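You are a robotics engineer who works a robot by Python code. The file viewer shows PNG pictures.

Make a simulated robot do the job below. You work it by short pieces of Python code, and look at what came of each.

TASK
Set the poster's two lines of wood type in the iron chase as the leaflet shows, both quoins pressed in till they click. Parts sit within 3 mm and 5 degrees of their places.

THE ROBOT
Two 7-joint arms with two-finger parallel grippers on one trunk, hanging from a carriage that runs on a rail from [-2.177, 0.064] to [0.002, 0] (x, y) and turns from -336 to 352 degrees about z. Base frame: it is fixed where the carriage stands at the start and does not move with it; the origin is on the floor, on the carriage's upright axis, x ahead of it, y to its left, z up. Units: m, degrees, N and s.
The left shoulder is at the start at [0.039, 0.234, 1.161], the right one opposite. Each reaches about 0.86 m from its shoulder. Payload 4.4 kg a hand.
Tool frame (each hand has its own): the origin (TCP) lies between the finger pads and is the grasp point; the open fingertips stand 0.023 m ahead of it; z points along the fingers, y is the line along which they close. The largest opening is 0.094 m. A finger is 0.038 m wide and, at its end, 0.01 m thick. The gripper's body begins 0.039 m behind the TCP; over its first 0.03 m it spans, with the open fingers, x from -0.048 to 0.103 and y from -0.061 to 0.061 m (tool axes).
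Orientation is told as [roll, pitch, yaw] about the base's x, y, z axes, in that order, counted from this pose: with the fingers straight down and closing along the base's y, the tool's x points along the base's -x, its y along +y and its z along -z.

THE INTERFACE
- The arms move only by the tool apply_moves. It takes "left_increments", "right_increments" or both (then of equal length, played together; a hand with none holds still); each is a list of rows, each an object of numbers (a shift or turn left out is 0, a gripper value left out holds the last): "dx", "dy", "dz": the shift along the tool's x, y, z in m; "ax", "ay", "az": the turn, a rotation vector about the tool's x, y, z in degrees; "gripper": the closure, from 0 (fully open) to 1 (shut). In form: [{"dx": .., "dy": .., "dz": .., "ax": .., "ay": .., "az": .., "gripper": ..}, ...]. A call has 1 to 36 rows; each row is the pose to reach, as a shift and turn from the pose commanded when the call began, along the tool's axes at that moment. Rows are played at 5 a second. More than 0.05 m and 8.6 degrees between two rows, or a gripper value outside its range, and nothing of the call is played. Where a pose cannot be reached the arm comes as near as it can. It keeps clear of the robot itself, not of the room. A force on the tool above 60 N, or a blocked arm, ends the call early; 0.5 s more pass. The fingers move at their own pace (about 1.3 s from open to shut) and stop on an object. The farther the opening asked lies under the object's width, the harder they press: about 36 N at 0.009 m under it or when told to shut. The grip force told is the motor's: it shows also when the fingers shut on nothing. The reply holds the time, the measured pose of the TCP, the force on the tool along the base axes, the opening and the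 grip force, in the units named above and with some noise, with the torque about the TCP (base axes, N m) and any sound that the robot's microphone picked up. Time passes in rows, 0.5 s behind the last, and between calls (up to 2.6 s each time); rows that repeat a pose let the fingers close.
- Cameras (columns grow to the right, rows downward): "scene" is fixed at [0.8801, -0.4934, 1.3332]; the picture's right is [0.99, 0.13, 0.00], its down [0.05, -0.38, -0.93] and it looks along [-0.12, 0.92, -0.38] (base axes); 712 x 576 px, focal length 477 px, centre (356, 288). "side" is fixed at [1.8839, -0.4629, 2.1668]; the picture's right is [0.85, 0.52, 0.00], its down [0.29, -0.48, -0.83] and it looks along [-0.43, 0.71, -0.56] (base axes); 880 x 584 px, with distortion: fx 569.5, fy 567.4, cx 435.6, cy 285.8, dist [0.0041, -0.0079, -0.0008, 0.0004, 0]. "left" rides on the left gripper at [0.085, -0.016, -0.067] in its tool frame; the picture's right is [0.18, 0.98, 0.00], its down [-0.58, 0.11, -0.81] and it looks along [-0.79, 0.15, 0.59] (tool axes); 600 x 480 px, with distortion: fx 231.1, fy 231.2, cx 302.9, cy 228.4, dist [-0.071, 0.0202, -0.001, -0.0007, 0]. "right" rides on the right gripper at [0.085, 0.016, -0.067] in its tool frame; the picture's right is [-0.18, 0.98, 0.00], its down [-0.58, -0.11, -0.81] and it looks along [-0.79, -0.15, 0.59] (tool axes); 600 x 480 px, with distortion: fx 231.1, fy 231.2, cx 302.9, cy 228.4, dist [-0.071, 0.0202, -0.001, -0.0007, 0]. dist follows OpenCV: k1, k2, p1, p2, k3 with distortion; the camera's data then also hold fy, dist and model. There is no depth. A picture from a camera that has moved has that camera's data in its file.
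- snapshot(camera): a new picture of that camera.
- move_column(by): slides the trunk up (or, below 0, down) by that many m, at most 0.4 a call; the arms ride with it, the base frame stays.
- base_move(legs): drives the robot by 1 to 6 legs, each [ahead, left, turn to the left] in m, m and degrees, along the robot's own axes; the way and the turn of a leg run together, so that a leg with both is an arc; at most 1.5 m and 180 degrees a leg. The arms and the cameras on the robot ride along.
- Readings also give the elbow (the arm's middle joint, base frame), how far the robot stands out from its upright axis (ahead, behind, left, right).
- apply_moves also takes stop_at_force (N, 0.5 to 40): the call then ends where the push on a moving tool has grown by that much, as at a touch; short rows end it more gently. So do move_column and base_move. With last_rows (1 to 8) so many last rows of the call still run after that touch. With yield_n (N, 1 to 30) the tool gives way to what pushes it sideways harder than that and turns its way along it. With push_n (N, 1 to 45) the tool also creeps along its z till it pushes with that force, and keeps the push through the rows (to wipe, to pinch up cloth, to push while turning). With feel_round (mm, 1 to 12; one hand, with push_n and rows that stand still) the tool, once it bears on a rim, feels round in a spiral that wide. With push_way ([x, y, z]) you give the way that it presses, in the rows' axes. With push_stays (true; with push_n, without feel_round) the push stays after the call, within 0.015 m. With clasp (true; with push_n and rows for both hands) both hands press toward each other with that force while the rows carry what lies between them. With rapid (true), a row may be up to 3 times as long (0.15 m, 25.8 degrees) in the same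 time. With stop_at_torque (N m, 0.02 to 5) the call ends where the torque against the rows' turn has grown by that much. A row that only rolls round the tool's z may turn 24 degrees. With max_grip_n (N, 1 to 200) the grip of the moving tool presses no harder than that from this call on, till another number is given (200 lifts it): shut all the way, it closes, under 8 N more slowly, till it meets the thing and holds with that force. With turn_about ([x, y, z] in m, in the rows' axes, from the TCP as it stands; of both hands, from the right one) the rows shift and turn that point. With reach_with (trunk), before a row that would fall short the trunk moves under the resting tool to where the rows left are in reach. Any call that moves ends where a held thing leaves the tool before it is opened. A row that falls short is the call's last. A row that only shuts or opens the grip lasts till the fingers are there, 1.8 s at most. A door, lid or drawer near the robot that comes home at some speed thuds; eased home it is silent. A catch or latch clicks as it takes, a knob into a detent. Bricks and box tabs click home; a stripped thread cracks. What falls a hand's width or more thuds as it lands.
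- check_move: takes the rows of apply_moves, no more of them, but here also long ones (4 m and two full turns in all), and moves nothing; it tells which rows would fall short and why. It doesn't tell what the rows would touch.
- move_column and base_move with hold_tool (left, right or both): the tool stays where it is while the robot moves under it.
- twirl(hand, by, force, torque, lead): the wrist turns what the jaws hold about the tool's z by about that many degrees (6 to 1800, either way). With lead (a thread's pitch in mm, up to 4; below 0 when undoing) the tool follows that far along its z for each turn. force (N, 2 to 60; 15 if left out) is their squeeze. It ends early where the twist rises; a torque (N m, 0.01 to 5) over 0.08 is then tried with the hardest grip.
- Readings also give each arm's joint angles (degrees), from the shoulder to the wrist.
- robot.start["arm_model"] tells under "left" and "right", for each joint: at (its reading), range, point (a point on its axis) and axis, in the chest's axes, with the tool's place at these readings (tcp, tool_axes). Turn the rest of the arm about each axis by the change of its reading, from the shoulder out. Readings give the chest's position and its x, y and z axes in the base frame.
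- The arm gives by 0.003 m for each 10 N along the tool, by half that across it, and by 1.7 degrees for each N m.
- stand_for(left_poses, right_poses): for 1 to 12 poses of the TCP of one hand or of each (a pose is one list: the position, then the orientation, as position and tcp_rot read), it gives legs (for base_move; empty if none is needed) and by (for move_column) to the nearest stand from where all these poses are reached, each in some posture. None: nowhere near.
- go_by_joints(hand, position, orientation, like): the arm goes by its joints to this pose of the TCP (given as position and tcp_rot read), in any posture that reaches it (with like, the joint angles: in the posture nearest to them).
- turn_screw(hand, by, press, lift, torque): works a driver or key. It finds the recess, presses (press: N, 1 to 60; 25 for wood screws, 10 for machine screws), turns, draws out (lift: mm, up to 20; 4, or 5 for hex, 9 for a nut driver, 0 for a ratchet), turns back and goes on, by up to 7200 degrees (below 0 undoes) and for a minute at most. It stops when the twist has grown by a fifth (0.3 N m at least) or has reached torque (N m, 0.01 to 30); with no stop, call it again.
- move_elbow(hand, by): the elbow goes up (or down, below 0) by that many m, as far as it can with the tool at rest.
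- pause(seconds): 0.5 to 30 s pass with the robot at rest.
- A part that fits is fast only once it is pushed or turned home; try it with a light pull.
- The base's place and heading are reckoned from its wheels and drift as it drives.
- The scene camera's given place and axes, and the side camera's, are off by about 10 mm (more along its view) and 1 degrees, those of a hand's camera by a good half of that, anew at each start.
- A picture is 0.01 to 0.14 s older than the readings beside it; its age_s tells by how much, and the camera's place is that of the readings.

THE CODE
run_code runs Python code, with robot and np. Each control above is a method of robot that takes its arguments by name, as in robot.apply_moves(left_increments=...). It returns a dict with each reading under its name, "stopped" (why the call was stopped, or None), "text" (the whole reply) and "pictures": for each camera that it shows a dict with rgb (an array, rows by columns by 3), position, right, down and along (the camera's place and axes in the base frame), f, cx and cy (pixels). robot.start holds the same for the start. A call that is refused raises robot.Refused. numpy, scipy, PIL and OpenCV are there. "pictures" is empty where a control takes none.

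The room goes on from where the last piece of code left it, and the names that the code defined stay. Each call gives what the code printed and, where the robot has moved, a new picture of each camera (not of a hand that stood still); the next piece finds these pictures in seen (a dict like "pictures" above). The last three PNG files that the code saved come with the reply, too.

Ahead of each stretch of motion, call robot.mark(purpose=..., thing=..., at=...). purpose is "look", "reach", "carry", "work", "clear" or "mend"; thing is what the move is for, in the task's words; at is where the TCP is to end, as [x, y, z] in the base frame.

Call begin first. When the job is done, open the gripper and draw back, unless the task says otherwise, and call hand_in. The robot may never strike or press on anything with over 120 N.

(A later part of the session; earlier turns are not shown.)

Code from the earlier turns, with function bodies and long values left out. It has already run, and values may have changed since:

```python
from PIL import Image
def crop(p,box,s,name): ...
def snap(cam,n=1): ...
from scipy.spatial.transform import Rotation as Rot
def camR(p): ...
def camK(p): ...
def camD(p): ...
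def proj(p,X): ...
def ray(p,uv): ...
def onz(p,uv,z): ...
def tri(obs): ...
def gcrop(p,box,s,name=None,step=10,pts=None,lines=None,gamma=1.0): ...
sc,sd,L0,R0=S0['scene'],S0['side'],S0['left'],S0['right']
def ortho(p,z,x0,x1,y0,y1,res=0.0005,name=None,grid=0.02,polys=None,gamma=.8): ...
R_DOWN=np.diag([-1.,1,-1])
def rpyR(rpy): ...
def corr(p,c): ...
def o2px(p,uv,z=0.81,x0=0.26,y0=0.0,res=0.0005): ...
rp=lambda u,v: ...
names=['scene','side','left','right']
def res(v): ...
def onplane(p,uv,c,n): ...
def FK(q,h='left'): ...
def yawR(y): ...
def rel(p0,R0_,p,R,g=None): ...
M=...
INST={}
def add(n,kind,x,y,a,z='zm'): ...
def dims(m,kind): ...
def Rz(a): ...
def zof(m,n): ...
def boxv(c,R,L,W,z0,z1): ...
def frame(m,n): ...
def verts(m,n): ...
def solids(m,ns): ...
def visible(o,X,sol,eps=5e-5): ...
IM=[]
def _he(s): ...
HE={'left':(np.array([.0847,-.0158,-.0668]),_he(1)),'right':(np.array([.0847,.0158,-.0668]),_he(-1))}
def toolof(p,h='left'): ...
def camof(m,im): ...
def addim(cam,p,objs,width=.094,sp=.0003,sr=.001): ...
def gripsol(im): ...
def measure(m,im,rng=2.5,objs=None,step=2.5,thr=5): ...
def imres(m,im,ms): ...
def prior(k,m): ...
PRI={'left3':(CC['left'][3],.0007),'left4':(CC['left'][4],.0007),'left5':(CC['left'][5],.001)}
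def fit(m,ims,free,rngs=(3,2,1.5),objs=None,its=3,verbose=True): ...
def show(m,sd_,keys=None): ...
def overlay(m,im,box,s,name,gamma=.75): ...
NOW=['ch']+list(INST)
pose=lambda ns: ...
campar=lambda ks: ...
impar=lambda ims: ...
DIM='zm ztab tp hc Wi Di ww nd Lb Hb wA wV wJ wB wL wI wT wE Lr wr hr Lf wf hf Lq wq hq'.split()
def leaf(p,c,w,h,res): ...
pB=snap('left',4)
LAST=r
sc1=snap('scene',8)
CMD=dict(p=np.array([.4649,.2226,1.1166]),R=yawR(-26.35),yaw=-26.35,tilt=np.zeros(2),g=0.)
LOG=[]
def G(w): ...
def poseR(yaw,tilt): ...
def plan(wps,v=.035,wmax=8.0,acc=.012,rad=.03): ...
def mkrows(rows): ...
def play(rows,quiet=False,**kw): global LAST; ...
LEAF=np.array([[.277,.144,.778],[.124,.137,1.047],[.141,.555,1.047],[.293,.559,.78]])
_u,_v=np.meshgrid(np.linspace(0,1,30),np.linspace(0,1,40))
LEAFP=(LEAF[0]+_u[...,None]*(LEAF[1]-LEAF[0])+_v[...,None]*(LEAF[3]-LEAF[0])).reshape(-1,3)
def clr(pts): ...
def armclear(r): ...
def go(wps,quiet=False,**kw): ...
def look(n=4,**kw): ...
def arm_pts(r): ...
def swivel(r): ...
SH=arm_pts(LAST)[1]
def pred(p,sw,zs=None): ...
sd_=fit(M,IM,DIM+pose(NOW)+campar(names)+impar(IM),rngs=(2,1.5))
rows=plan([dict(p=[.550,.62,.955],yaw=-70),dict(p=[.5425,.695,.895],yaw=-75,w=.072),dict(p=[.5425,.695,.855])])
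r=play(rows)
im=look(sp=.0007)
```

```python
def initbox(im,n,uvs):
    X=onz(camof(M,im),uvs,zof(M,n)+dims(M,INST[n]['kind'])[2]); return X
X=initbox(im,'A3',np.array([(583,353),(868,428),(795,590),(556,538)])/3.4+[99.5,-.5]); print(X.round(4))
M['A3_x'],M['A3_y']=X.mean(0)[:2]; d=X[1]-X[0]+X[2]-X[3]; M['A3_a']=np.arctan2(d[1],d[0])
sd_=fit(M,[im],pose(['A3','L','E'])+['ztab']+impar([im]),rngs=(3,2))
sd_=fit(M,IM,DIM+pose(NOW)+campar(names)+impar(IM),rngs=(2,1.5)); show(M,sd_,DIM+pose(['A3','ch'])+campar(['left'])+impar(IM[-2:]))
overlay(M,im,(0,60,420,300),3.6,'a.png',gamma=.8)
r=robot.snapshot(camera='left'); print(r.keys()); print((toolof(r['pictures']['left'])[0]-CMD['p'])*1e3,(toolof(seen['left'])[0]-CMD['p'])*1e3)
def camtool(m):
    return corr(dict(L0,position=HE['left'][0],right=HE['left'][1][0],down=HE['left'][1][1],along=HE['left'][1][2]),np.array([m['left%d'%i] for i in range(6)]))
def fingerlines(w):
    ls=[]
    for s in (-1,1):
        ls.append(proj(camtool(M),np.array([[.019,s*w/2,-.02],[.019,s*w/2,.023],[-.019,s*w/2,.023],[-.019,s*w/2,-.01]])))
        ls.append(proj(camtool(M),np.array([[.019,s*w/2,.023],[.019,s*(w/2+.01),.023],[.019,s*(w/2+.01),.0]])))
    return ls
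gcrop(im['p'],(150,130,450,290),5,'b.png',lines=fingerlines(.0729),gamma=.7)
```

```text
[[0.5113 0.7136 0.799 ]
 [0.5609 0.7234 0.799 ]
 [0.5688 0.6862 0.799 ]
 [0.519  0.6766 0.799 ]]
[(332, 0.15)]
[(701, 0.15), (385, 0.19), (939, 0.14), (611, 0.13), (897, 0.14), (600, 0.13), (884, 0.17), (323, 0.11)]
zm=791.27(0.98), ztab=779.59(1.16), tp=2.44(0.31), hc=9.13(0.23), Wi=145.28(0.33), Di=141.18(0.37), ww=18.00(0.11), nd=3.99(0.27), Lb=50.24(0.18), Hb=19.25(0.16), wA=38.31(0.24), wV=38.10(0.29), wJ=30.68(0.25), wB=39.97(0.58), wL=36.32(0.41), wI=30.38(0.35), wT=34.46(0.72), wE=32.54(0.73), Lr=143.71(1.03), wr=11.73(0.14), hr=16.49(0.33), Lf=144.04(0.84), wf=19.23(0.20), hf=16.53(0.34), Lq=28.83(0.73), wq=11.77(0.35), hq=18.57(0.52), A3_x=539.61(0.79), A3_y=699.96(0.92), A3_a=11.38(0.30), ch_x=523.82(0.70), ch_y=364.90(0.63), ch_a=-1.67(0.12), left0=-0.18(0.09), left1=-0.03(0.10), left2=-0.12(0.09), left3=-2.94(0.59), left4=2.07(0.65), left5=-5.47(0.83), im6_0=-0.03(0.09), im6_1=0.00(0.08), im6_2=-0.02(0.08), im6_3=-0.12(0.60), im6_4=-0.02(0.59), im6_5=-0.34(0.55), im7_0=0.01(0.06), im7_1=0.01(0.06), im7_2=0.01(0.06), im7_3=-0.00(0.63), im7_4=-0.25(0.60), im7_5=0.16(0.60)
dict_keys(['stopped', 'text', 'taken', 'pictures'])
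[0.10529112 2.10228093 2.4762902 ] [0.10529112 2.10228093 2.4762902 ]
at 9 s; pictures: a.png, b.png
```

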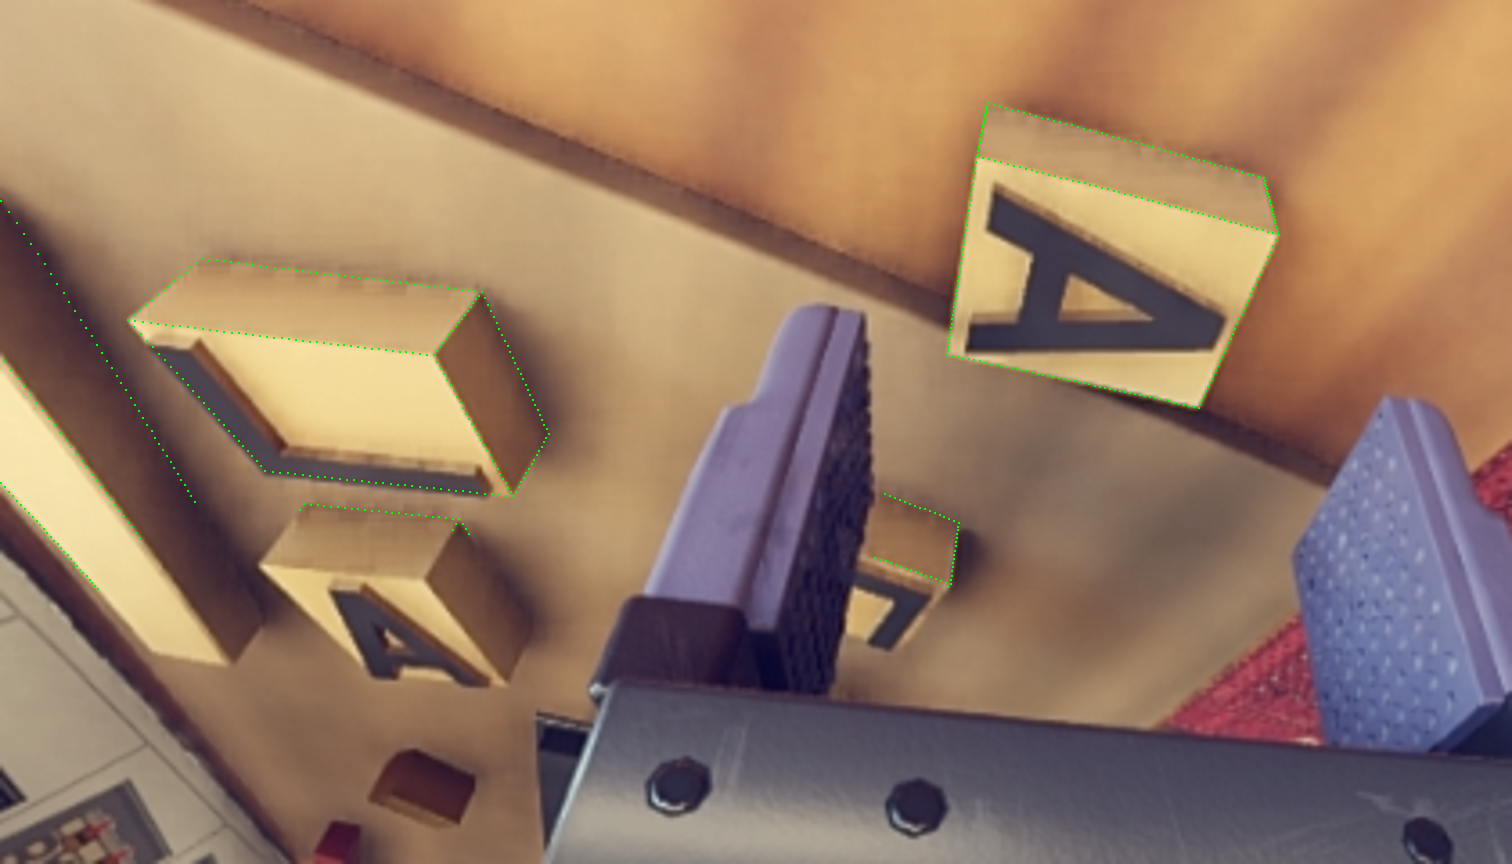

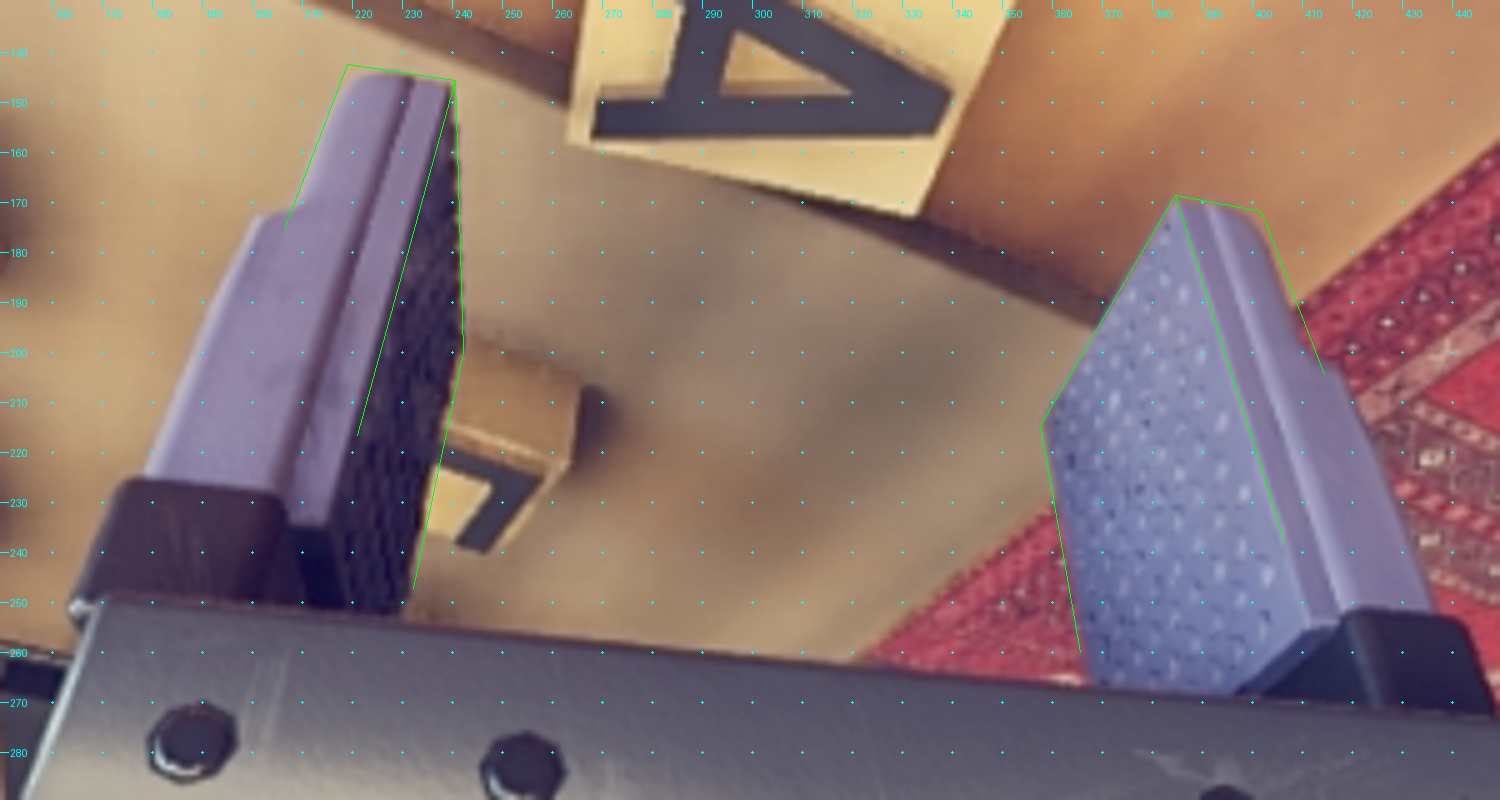

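```python
def actual(im,m=None):
    m=m or M; c=camof(m,im); ct=camtool(m); R=camR(c).T@camR(ct); return c['position']-R@ct['position'],R
def yawof(R): return np.degrees(np.arctan2(-R[0,1],R[1,1]))
OFF=dict(p=np.zeros(3),yaw=0.)
def setoff(im):
    t,R=actual(im); OFF['p']=t-im['cmd']['p']; e=Rot.from_matrix(R@im['cmd']['R'].T).as_rotvec(degrees=True); OFF['yaw']=e[2]; print('off',(OFF['p']*1e3).round(2),e.round(2))
setoff(im)
tp_=np.array([M['A3_x'],M['A3_y'],M['ztab']+.0117+.023]); yw=np.degrees(M['A3_a'])-90
rows=plan([dict(p=tp_-OFF['p']+[0,0,.018],yaw=yw-OFF['yaw'],w=.066),dict(p=tp_-OFF['p'])],v=.012)
rows=np.vstack([rows,rows[-1]]);rows[-1,6]=1
print(robot.check_move(left_increments=mkrows(rows))['text'])
r=play(rows,max_grip_n=20); im=look(sp=.0007)
overlay(M,im,(150,100,450,280),5,'a.png',gamma=.8)
```

```text
off [0.11 2.13 2.17] [-0.05  0.16  0.31]
every row is in reach
n 8 stop None cmd [  0.5395   0.6978   0.8121 -78.9289] cam-cmd [1.2 0.8 1.6] [-0.39  0.43 -0.17] read-cmd [1.2 0.8 1.6] F [-1.9, -0.6, 4.7] T [-0.14, 0.15, -0.02] w 0.0492 17.4 ["left joints allow a turn about the tool's z of: [60.0, -290.0]"]
   q [-11.1, 68.3, 13.8, 33.4, 76.4, -73.9, -112.0] elbow [0.2973, 0.5037, 1.0772] chest [-0.0009, 0.0012, 1.2118] clear [0.129 0.153]
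at 13 s; pictures: scene, left, side, a.png
```

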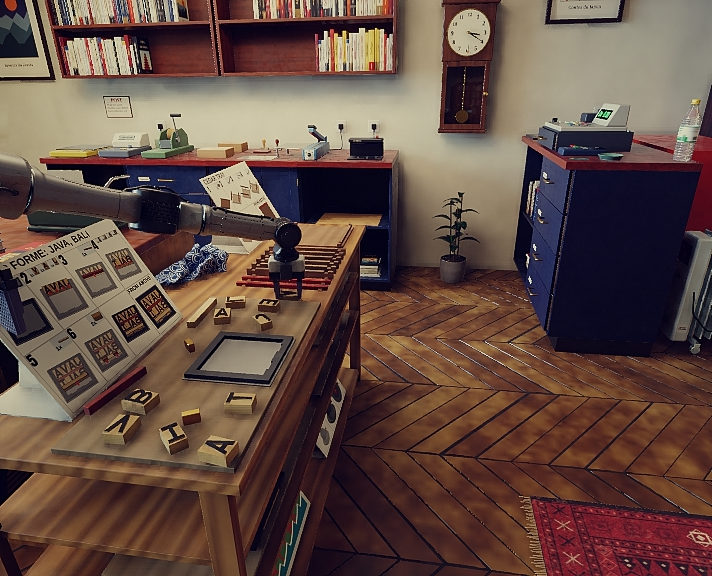

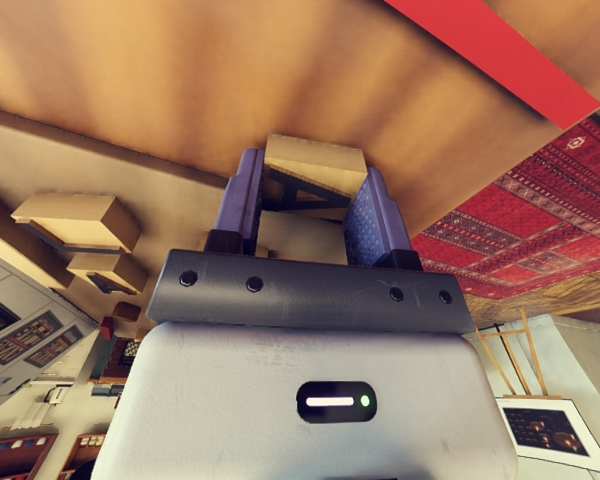

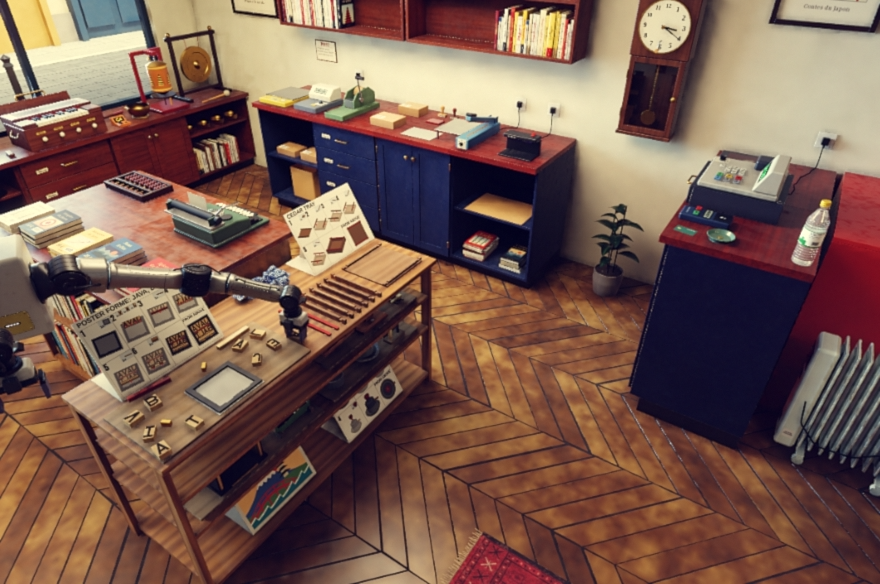

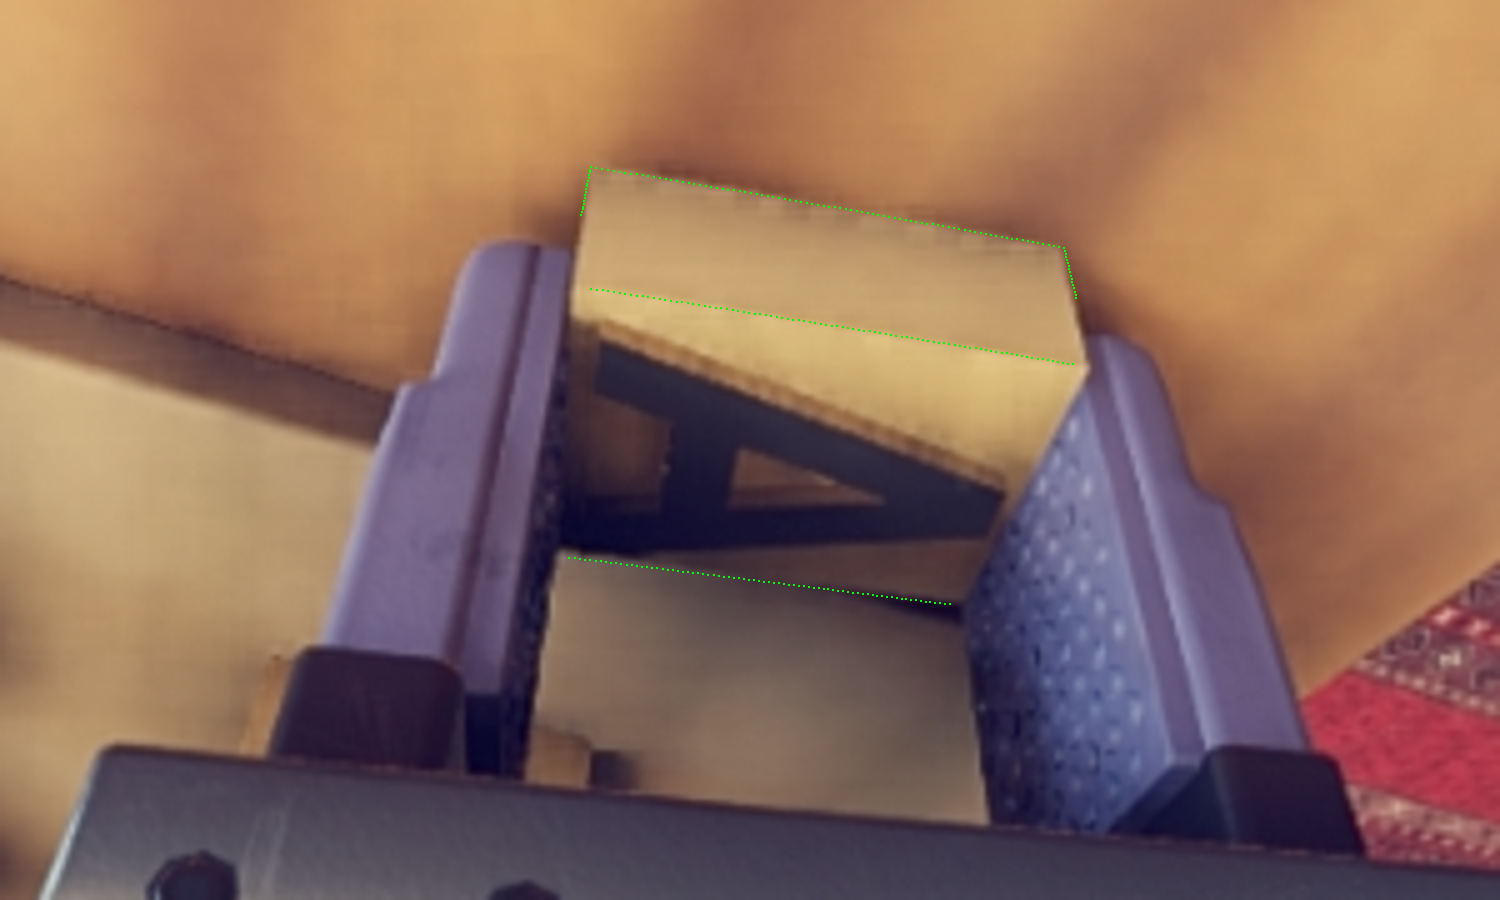

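```python
setoff(im)
for n in INST: print(n,[pred([M[n+'_x'],M[n+'_y'],.826],s,1.4117)[2] for s in (0,-16,-35)],pred([M[n+'_x'],M[n+'_y'],.826],-16,1.4117)[:2])
HELD={}
def heldfit(im,kind,init=None,rngs=(3,2,1.5),show_=None):
    p=dict(im['p']); p['position']=R_DOWN@HE['left'][0]; p['right'],p['down'],p['along']=HE['left'][1]@R_DOWN.T
    h=dict(im,id=-1,p=p,objs=['H']); INST['H']=dict(kind=kind,z='Hz')
    if init:
        t,R=actual(im); c,Rb=frame(M,init); c=R_DOWN@R.T@(c-t); Rb=R_DOWN@R.T@Rb
        M['H_x'],M['H_y'],M['Hz']=c; M['H_y']=0; M['H_a']=np.round(np.arctan2(Rb[1,0],Rb[0,0])/(np.pi/2))*np.pi/2; M['H_r']=M['H_p']=0.
        PRI.update(H_y=(0,.0005),H_a=(M['H_a'],.005),H_r=(0,.01),H_p=(0,.01),Hz=(M['Hz'],.001),H_x=(M['H_x'],.002))
    s=fit(M,[h],['H_x','H_y','Hz','H_a','H_r','H_p'],rngs=rngs); show(M,s)
    if show_: overlay(M,h,(150,80,450,280),4,show_)
    return h
h=heldfit(im,'A','A3'); im['objs'].remove('A3'); NOW.remove('A3')
def chf(x,y,z=0.,m=None):
    m=m or M; return np.array([m['ch_x'],m['ch_y'],m['zm']+m['tp']])+Rz(m['ch_a'])@[x,y,z]
def tcpfor(c,ang):
    """TCP position and yaw that put the held part's bottom centre at c with heading ang (deg)"""
    yaw=ang-np.degrees(M['H_a']); yaw=(yaw+180)%360-180
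    return c-Rz(np.radians(yaw))@[M['H_x'],M['H_y'],M['Hz']],yaw
tp_,yw=tcpfor(chf(-M['Di']/2+.025,-M['Wi']/2+.019),180+np.degrees(M['ch_a'])); print(tp_,yw)
robot.mark(purpose='carry',thing='wood type A',at=tp_.round(4).tolist())
r=robot.move_column(by=0.2); LAST=r; CMD['p'][2]+=.2
print(r['stopped'],(np.array(r['left_position'])-CMD['p'])*1e3,r['left_tcp_rot'],r['left_gripper_width'],r['left_contact_force'],r['chest position'])
im=look(sp=.0007); print((toolof(im['p'])[0]-CMD['p'])*1e3); h=heldfit(im,'A',show_='a.png')
rows=plan([dict(p=tp_-OFF['p']+[.004,.004,.06],yaw=yw),dict(p=tp_-OFF['p']+[.003,.003,.022])],wmax=8.4)
print(len(rows),[pred(s[:3],-20,1.4117)[2] for s in rows[::3]]); print(robot.check_move(left_increments=mkrows(rows))['text'])
```

```text
off [0.44 0.75 1.93] [-0.28  0.44 -0.01]
A1 [np.float64(0.289), np.float64(0.26), np.float64(0.223)] (np.float64(0.628), array([0.392, 0.283, 1.149]))
V [np.float64(0.216), np.float64(0.193), np.float64(0.115)] (np.float64(0.506), array([0.307, 0.384, 1.135]))
A2 [np.float64(0.114), np.float64(0.084), np.float64(0.055)] (np.float64(0.611), array([0.136, 0.459, 1.146]))
A3 [np.float64(0.252), np.float64(0.252), np.float64(0.252)] (np.float64(0.773), array([0.351, 0.461, 1.188]))
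J [np.float64(0.185), np.float64(0.158), np.float64(0.135)] (np.float64(0.657), array([0.251, 0.446, 1.157]))
B [np.float64(0.198), np.float64(0.131), np.float64(0.06)] (np.float64(0.495), array([0.234, 0.429, 1.135]))
L [np.float64(0.136), np.float64(0.116), np.float64(0.097)] (np.float64(0.663), array([0.183, 0.468, 1.159]))
I [np.float64(0.273), np.float64(0.229), np.float64(0.169)] (np.float64(0.566), array([0.35 , 0.343, 1.139]))
T [np.float64(0.266), np.float64(0.228), np.float64(0.184)] (np.float64(0.611), array([0.344, 0.362, 1.146]))
E [np.float64(0.23), np.float64(0.226), np.float64(0.223)] (np.float64(0.701), array([0.319, 0.428, 1.18 ]))
R [np.float64(0.128), np.float64(0.076), np.float64(0.029)] (np.float64(0.464), array([0.146, 0.45 , 1.137]))
F [np.float64(0.079), np.float64(0.055), np.float64(0.033)] (np.float64(0.599), array([0.084, 0.451, 1.144]))
Q1 [np.float64(0.104), np.float64(0.065), np.float64(0.029)] (np.float64(0.532), array([0.107, 0.447, 1.136]))
Q2 [np.float64(0.258), np.float64(0.208), np.float64(0.147)] (np.float64(0.563), array([0.323, 0.375, 1.139]))
[(82, 0.12)]
H_x=-1.31(0.43), H_y=0.06(0.28), Hz=-34.78(0.70), H_a=89.88(0.25), H_r=0.17(0.38), H_p=-0.24(0.41)
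[0.4767806  0.31391872 0.82849161] 88.44819530685794
None [-1.29332302  0.57270853  0.98560281] [-0.2, 0.0, -78.9] 0.0489 [0.3, -1.1, -0.1] [-0.0011, 0.0005, 1.4105]
[-0.12175561  0.96918886  1.48287981]
[(83, 0.23)]
H_x=-1.25(0.35), H_y=0.05(0.27), Hz=-35.09(0.46), H_a=89.92(0.25), H_r=0.35(0.41), H_p=-0.08(0.45)
26 [np.float64(0.256), np.float64(0.215), np.float64(0.181), np.float64(0.157), np.float64(0.14), np.float64(0.127), np.float64(0.12), np.float64(0.119), np.float64(0.112)]
every row is in reach
at 16 s; pictures: scene, right, left, side, a.png
```

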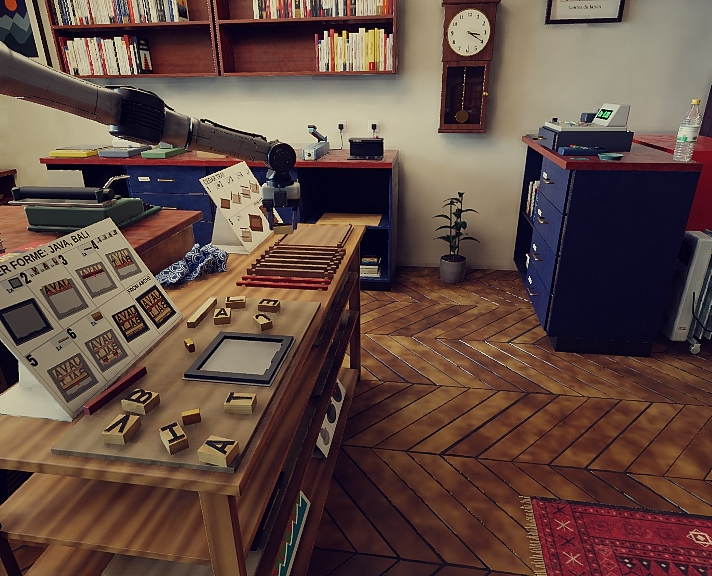

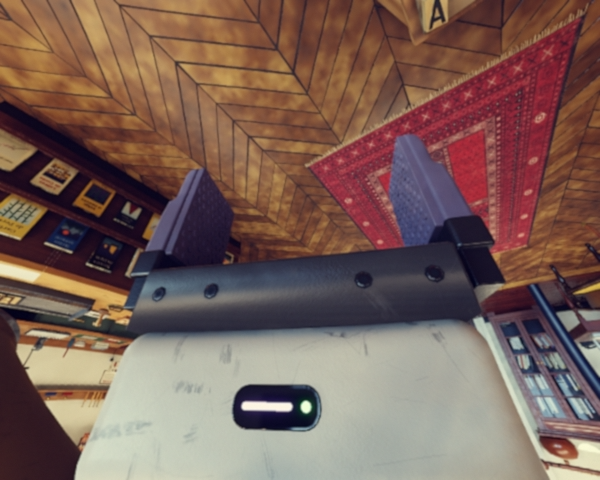

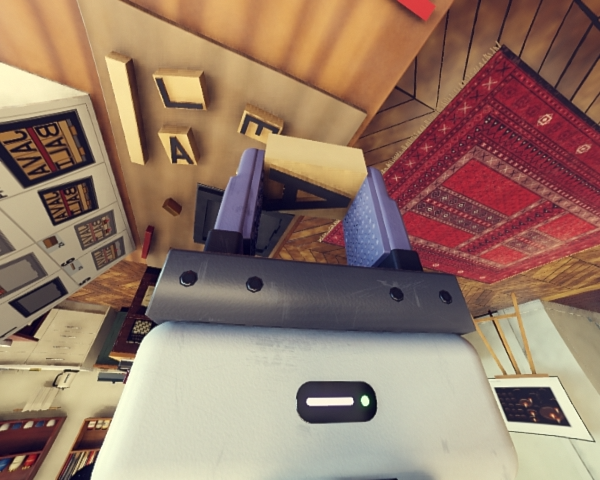

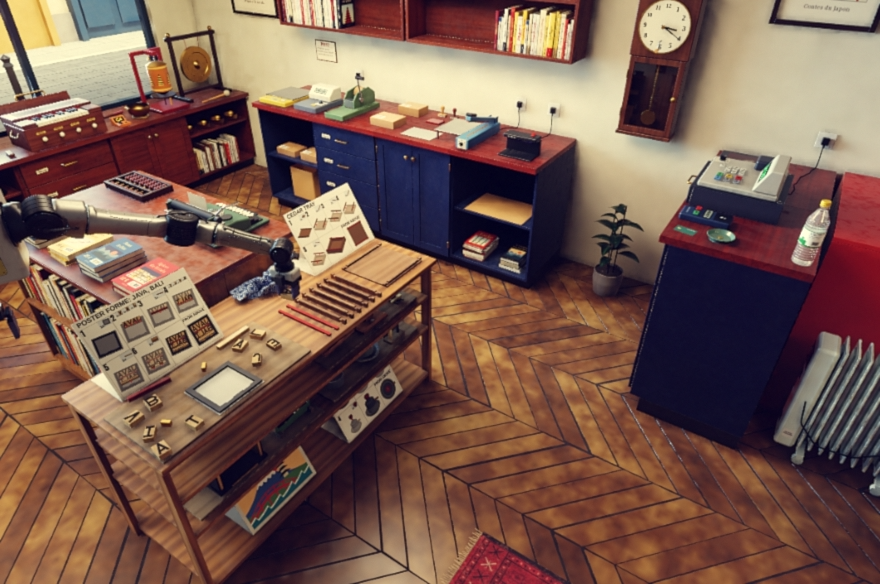

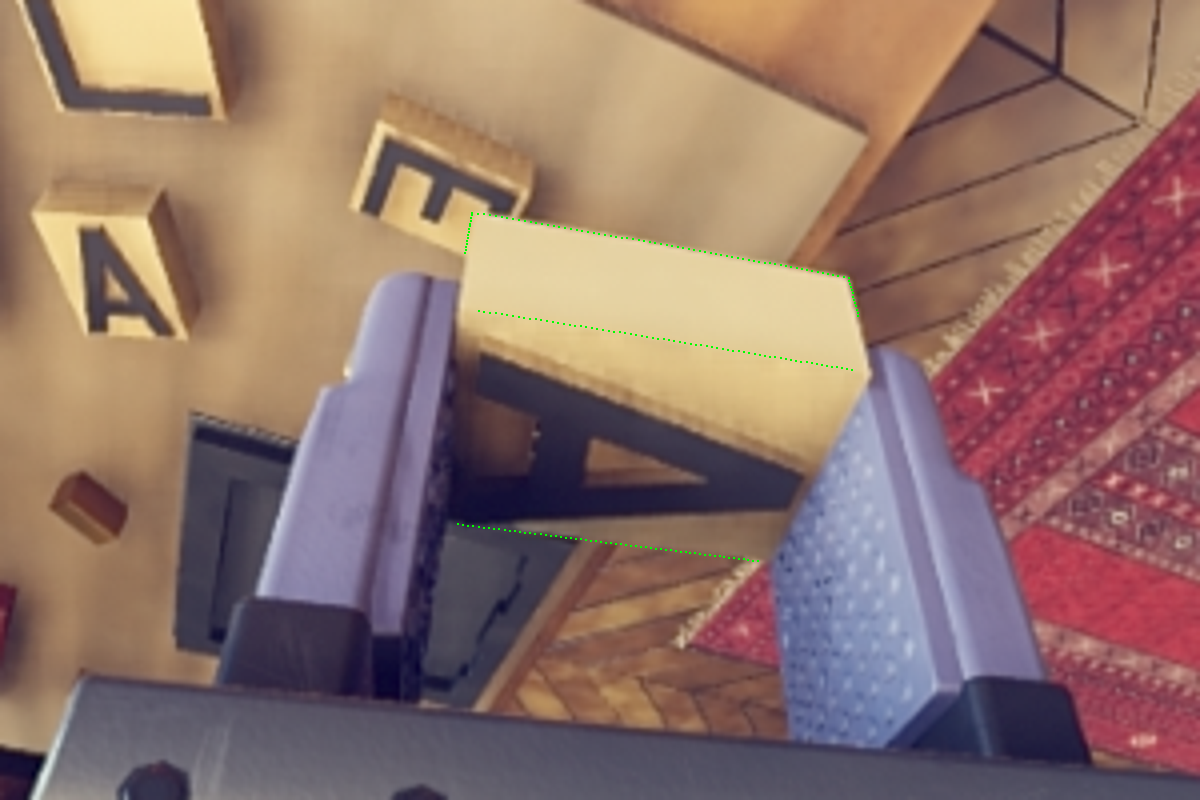

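```python
def gripsol(im):
    if im['cam'] not in HE: return []
    t,R=toolof(im['p'],im['cam']);w=im['width']/2;g=.001
    if im['cam']=='left' and im['id']>=0: t,R=actual(im)
    out=[(t,R,np.array(lo),np.array(hi)) for lo,hi in [((-.02-g,w-g,-.05),(.02+g,w+.0105+g,.023+g)),((-.02-g,-w-.0105-g,-.05),(.02+g,-w+g,.023+g)),
      ((-.023,w-g,-.05),(.023,w+.015,.004)),((-.023,-w-.015,-.05),(.023,-w+g,.004)),((-.027,w-g,-.05),(.028,w+.018,-.018)),((-.027,-w-.018,-.05),(.028,-w+g,-.018)),((-.05,-.058,-.2),(.036,.058,-.035))]]
    if im.get('held') is not None and im['id']>=0:
        c,Rb,lo,hi=im['held']; T=R@R_DOWN.T; out.append((t+T@c,T@Rb,lo-.001,hi+[.001,.001,.002]))
    return out
HOLD=[None]
def look(n=4,sp=.0006,sr=.001):
    im=addim('left',snap('left',n),NOW,LAST['left_gripper_width'],sp=sp,sr=sr); im['cmd']=dict(CMD,p=CMD['p'].copy())
    if HOLD[0]: im['held']=solids(M,['H'])[0]
    return im
HOLD[0]='A'; im['held']=solids(M,['H'])[0]; im['cmd']=dict(CMD,p=CMD['p'].copy()); IM[-2]['cmd']['p']=CMD['p']-[0,0,.2]
r=play(rows); print(swivel(r)); im=look()
s=fit(M,IM[-2:],impar(IM[-2:]),rngs=(5,3,2)); show(M,s,impar(IM[-2:]))
overlay(M,im,(0,0,600,280),2.6,'a.png',gamma=.6)
```

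```text
n 26 stop None cmd [ 0.4793  0.3162  0.8486 88.4482] cam-cmd [ 2.7  0.2 -0.3] [ 0.2  -0.01 -0.15] read-cmd [ 2.7  0.2 -0.3] F [0.5, -0.3, -1.0] T [0.03, 0.04, -0.01] w 0.0489 21.2 ["left joints allow a turn about the tool's z of: [310.0, -180.0]", 'the left forearm leant on something, up to 49 N', 'hardest press of base, trunk or arm so far: 49 N']
   q [-14.2, 25.3, 15.9, 89.9, 27.8, -82.8, 100.1] elbow [0.1647, 0.3664, 1.0748] chest [-0.0009, 0.0006, 1.4104] clear [0.045 0.045]
-46.22460528549022
[(368, 0.18), (447, 0.2)]
im9_0=-0.00(0.05), im9_1=-0.00(0.05), im9_2=0.01(0.05), im9_3=0.52(0.35), im9_4=0.14(0.36), im9_5=-0.01(0.38), im10_0=-0.02(0.05), im10_1=-0.03(0.05), im10_2=-0.01(0.04), im10_3=-0.67(0.19), im10_4=0.47(0.13), im10_5=0.53(0.11)
at 22 s; hardest press of base, trunk or arm so far: 49 N; pictures: scene, left, side, a.png
```

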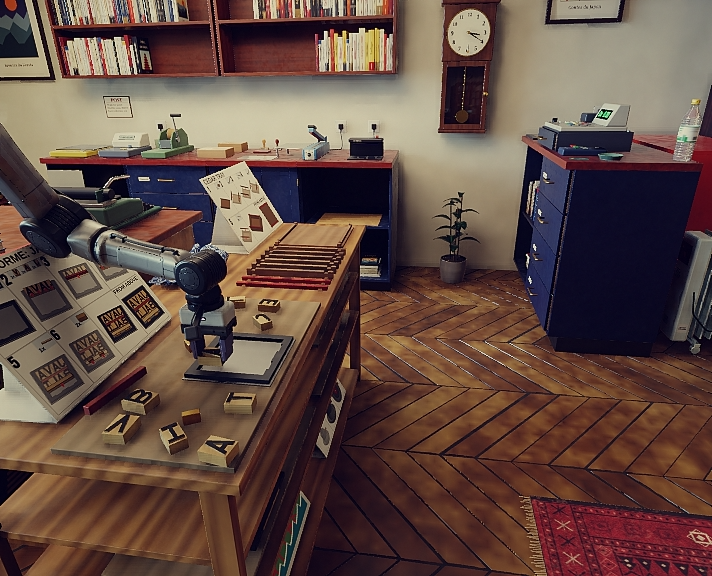

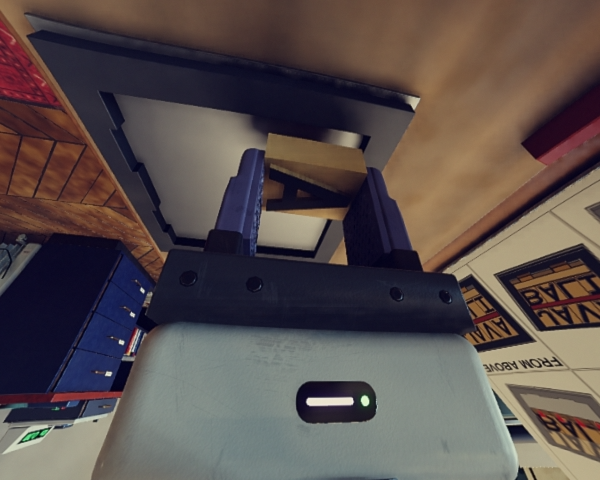

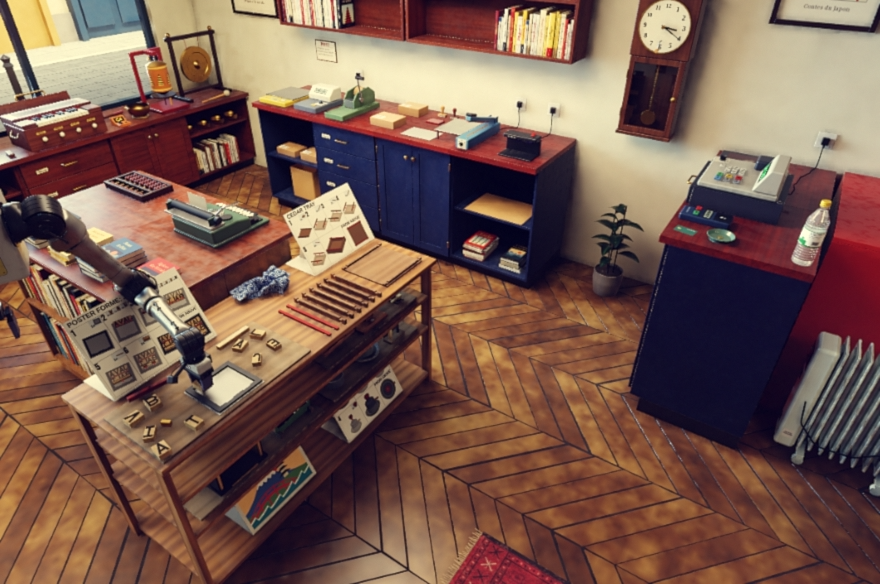

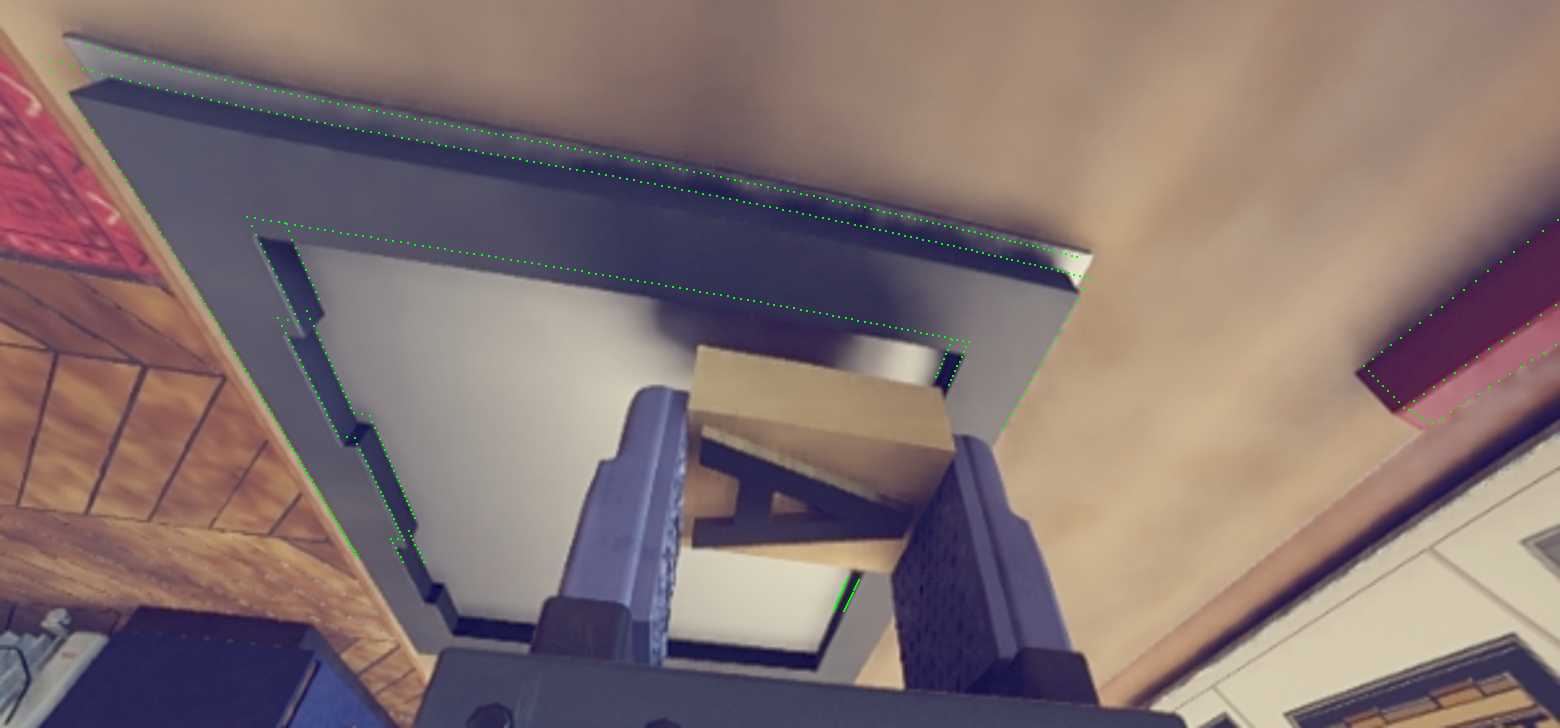

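```python
sc2=snap('scene',6);sd2=snap('side',6)
a=gcrop(sc2,(0,200,200,440),4,None,step=20,gamma=.6);b=gcrop(sc1,(0,200,200,440),4,None,step=20,gamma=.6)
Image.fromarray(np.hstack([np.array(a),np.array(b)])).save('a.png')
gcrop(sd2,(40,250,240,420),7,'b.png',gamma=.7)
for s in (-46,-35,-20,0,20,40): print(s,pred(CMD['p'],s,1.4104))
```

```text
-46 (np.float64(0.539), array([0.164, 0.368, 1.078]), np.float64(0.043))
-35 (np.float64(0.539), array([0.177, 0.403, 1.1  ]), np.float64(0.067))
-20 (np.float64(0.539), array([0.204, 0.441, 1.135]), np.float64(0.11))
0 (np.float64(0.539), array([0.253, 0.473, 1.187]), np.float64(0.18))
20 (np.float64(0.539), array([0.311, 0.48 , 1.238]), np.float64(0.253))
40 (np.float64(0.539), array([0.371, 0.46 , 1.284]), np.float64(0.284))
at 22 s; hardest press of base, trunk or arm so far: 49 N; pictures: a.png, b.png
```

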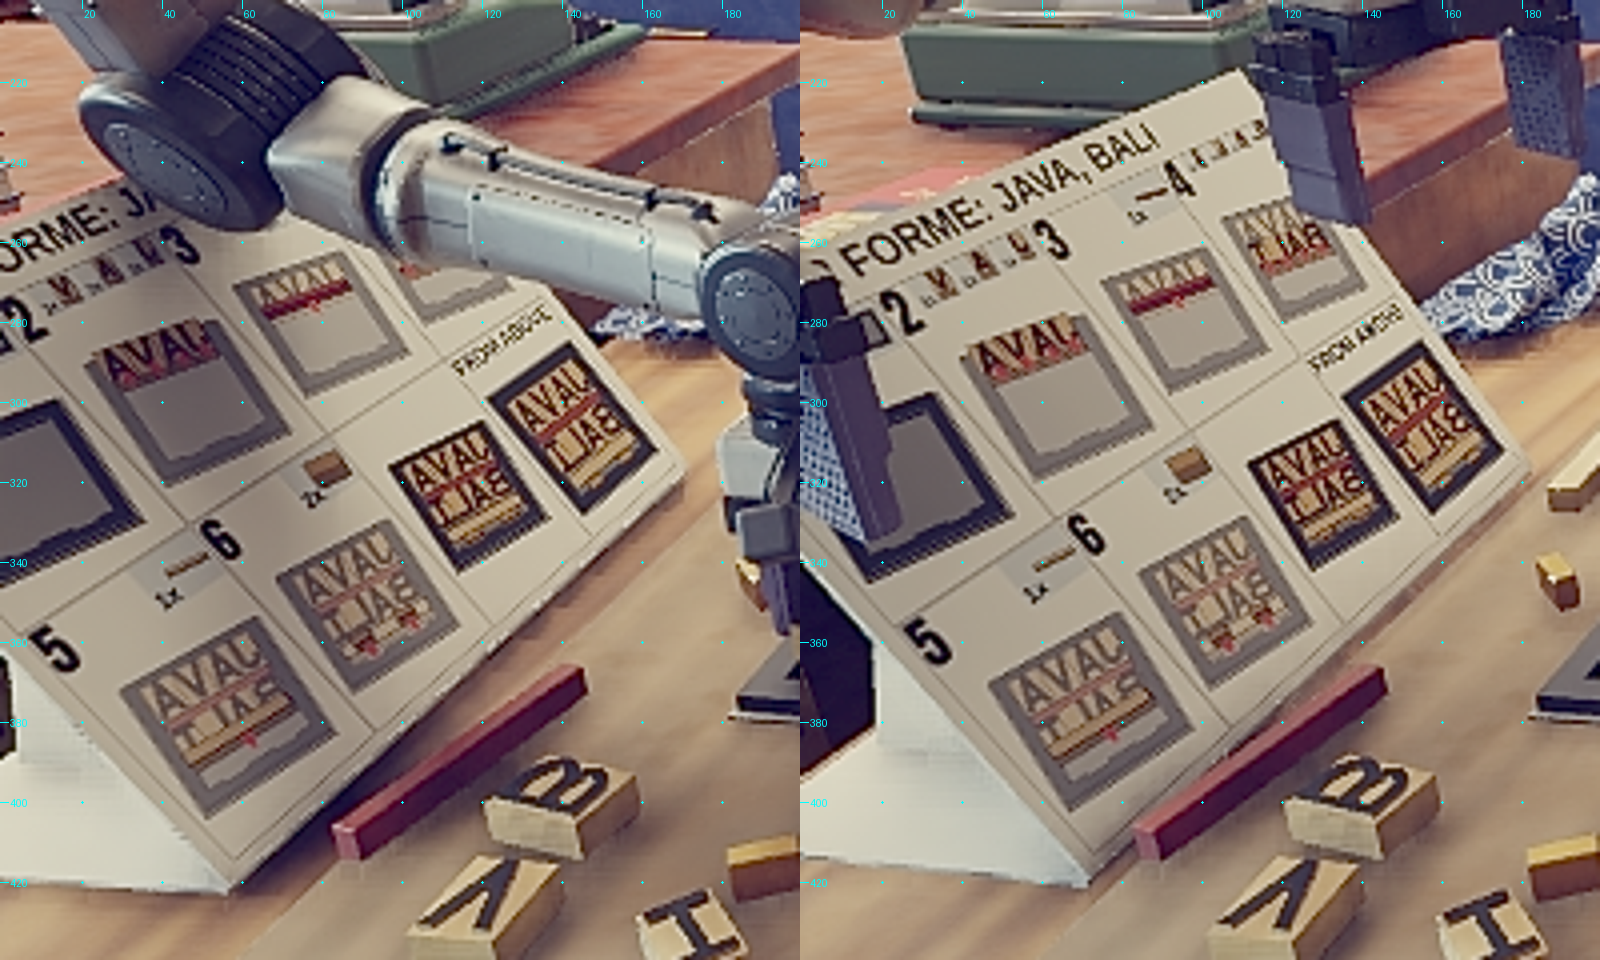

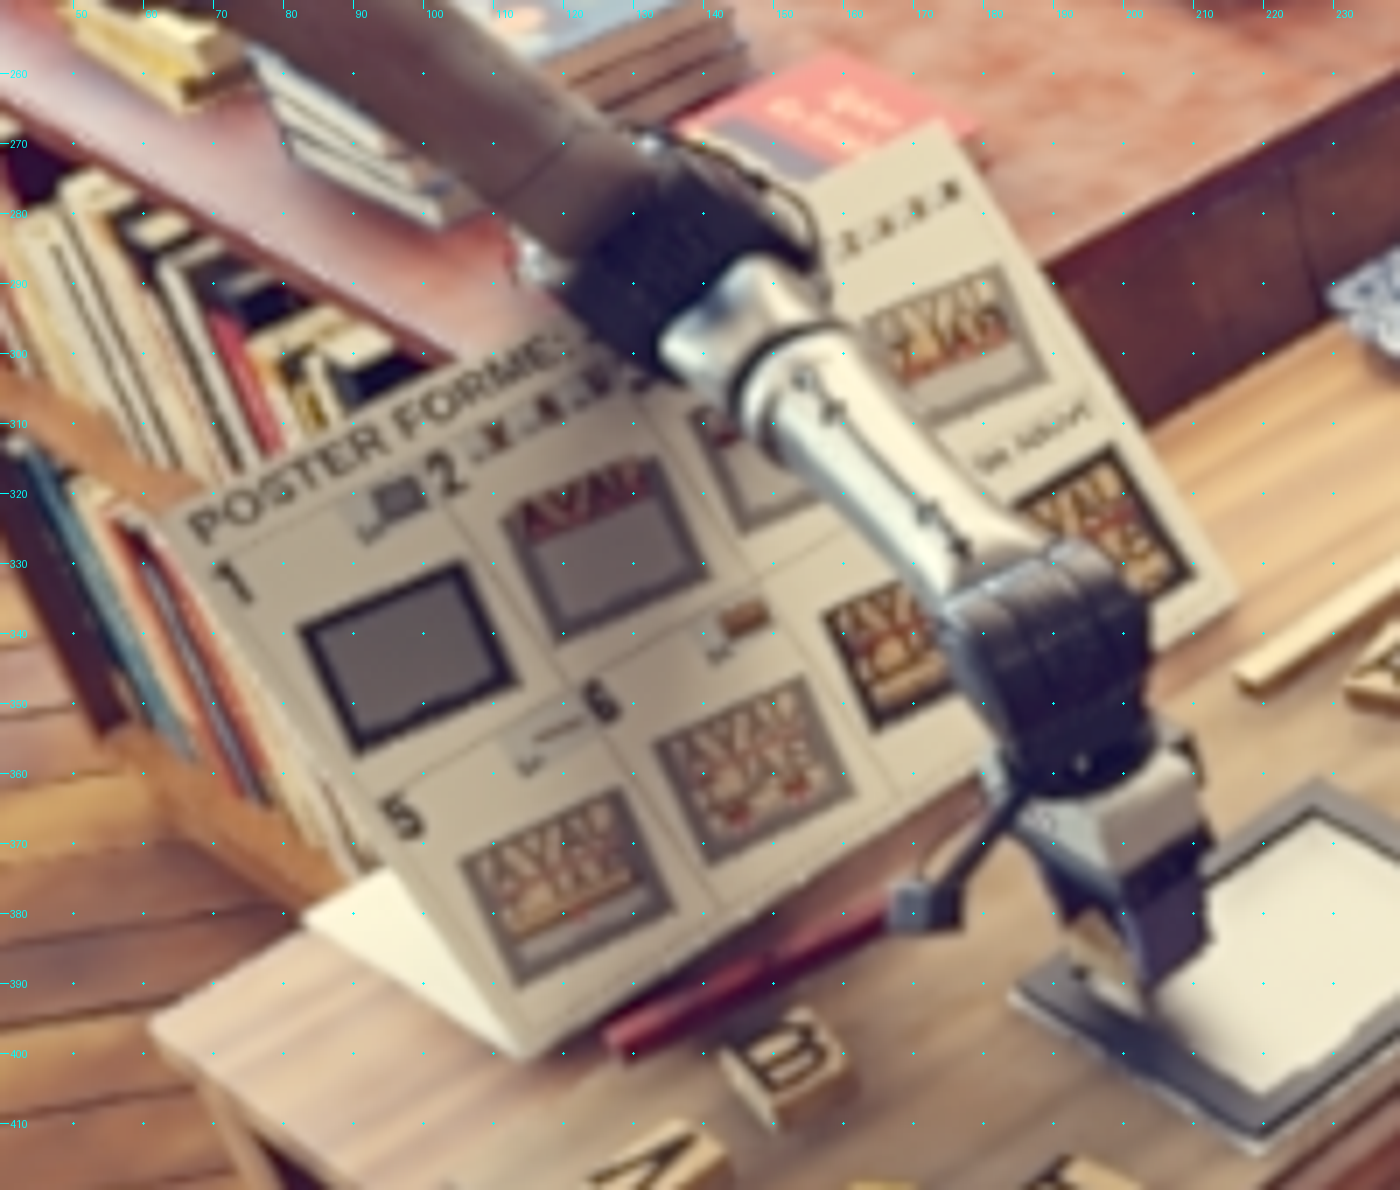

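```python
c_sc=camof(M,IM[0]);c_sd=camof(M,IM[1])
print(onz(c_sc,[(72,420.5),(183,318.5),(56.5,422.3),(170.3,319)],.7796).round(4),onz(c_sd,[(121.5,401),(223,336.5),(114,401),(216,336.5)],.7796).round(4))
robot.mark(purpose='mend',thing='elbow off the leaflet',at=CMD['p'].round(4).tolist())
r=robot.move_elbow(hand='left',by=0.17); LAST=r; print(r['text']); print(swivel(r),(np.array(r['left_position'])-CMD['p'])*1e3)
im=look(); print((toolof(im['p'])[0]-CMD['p'])*1e3)
```

```text
[[0.2808 0.1433 0.7796]
 [0.2967 0.5561 0.7796]
 [0.2561 0.1357 0.7796]
 [0.2649 0.55   0.7796]] [[0.2746 0.1437 0.7796]
 [0.2923 0.5587 0.7796]
 [0.2533 0.1304 0.7796]
 [0.2695 0.5445 0.7796]]
t: 24.1
left_position: [0.4818, 0.3156, 0.8495]
left_tcp_rot: [0.1, -0.2, 88.3]
left_contact_force: [-0.2, 0.5, -0.8]
left_wrist_torque: [0.01, 0.03, -0.02]
left_gripper_width: 0.0489
left_finger_force: 21.4
left_joint angles: [7.9, 67.7, -56.9, 90.0, 58.4, -46.3, 140.9]
left_elbow: [0.3219, 0.4756, 1.2506]
right_position: [0.4308, -0.1282, 1.3183]
right_tcp_rot: [0.0, 0.0, -26.3]
right_contact_force: [-0.2, -0.3, -0.8]
right_wrist_torque: [-0.01, -0.01, -0.01]
right_gripper_width: 0.0939
right_finger_force: 0.2
right_joint angles: [78.4, 2.2, -65.1, 96.5, 80.2, -115.2, 89.6]
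right_elbow: [0.269, -0.3802, 1.3482]
trunk travel left (down, up): [-0.548, 0.222]
robot x, y, heading: [0.0019, -0.0002, -26.5]
stands out: [0.5, 0.094, 0.643, 0.304]
chest position: [-0.0003, -0.0004, 1.4098]
chest axes: [[0.8965, -0.4431, -0.0001], [0.4431, 0.8965, -0.0001], [0.0001, 0.0, 1.0]]
hardest press of base, trunk or arm so far: 49 N
23.849727333734986 [ 2.46008785 -0.56995843  0.94269941]
[ 1.00256254 -0.04373922  0.78712611]
at 24 s; hardest press of base, trunk or arm so far: 49 N; pictures: scene, side
```

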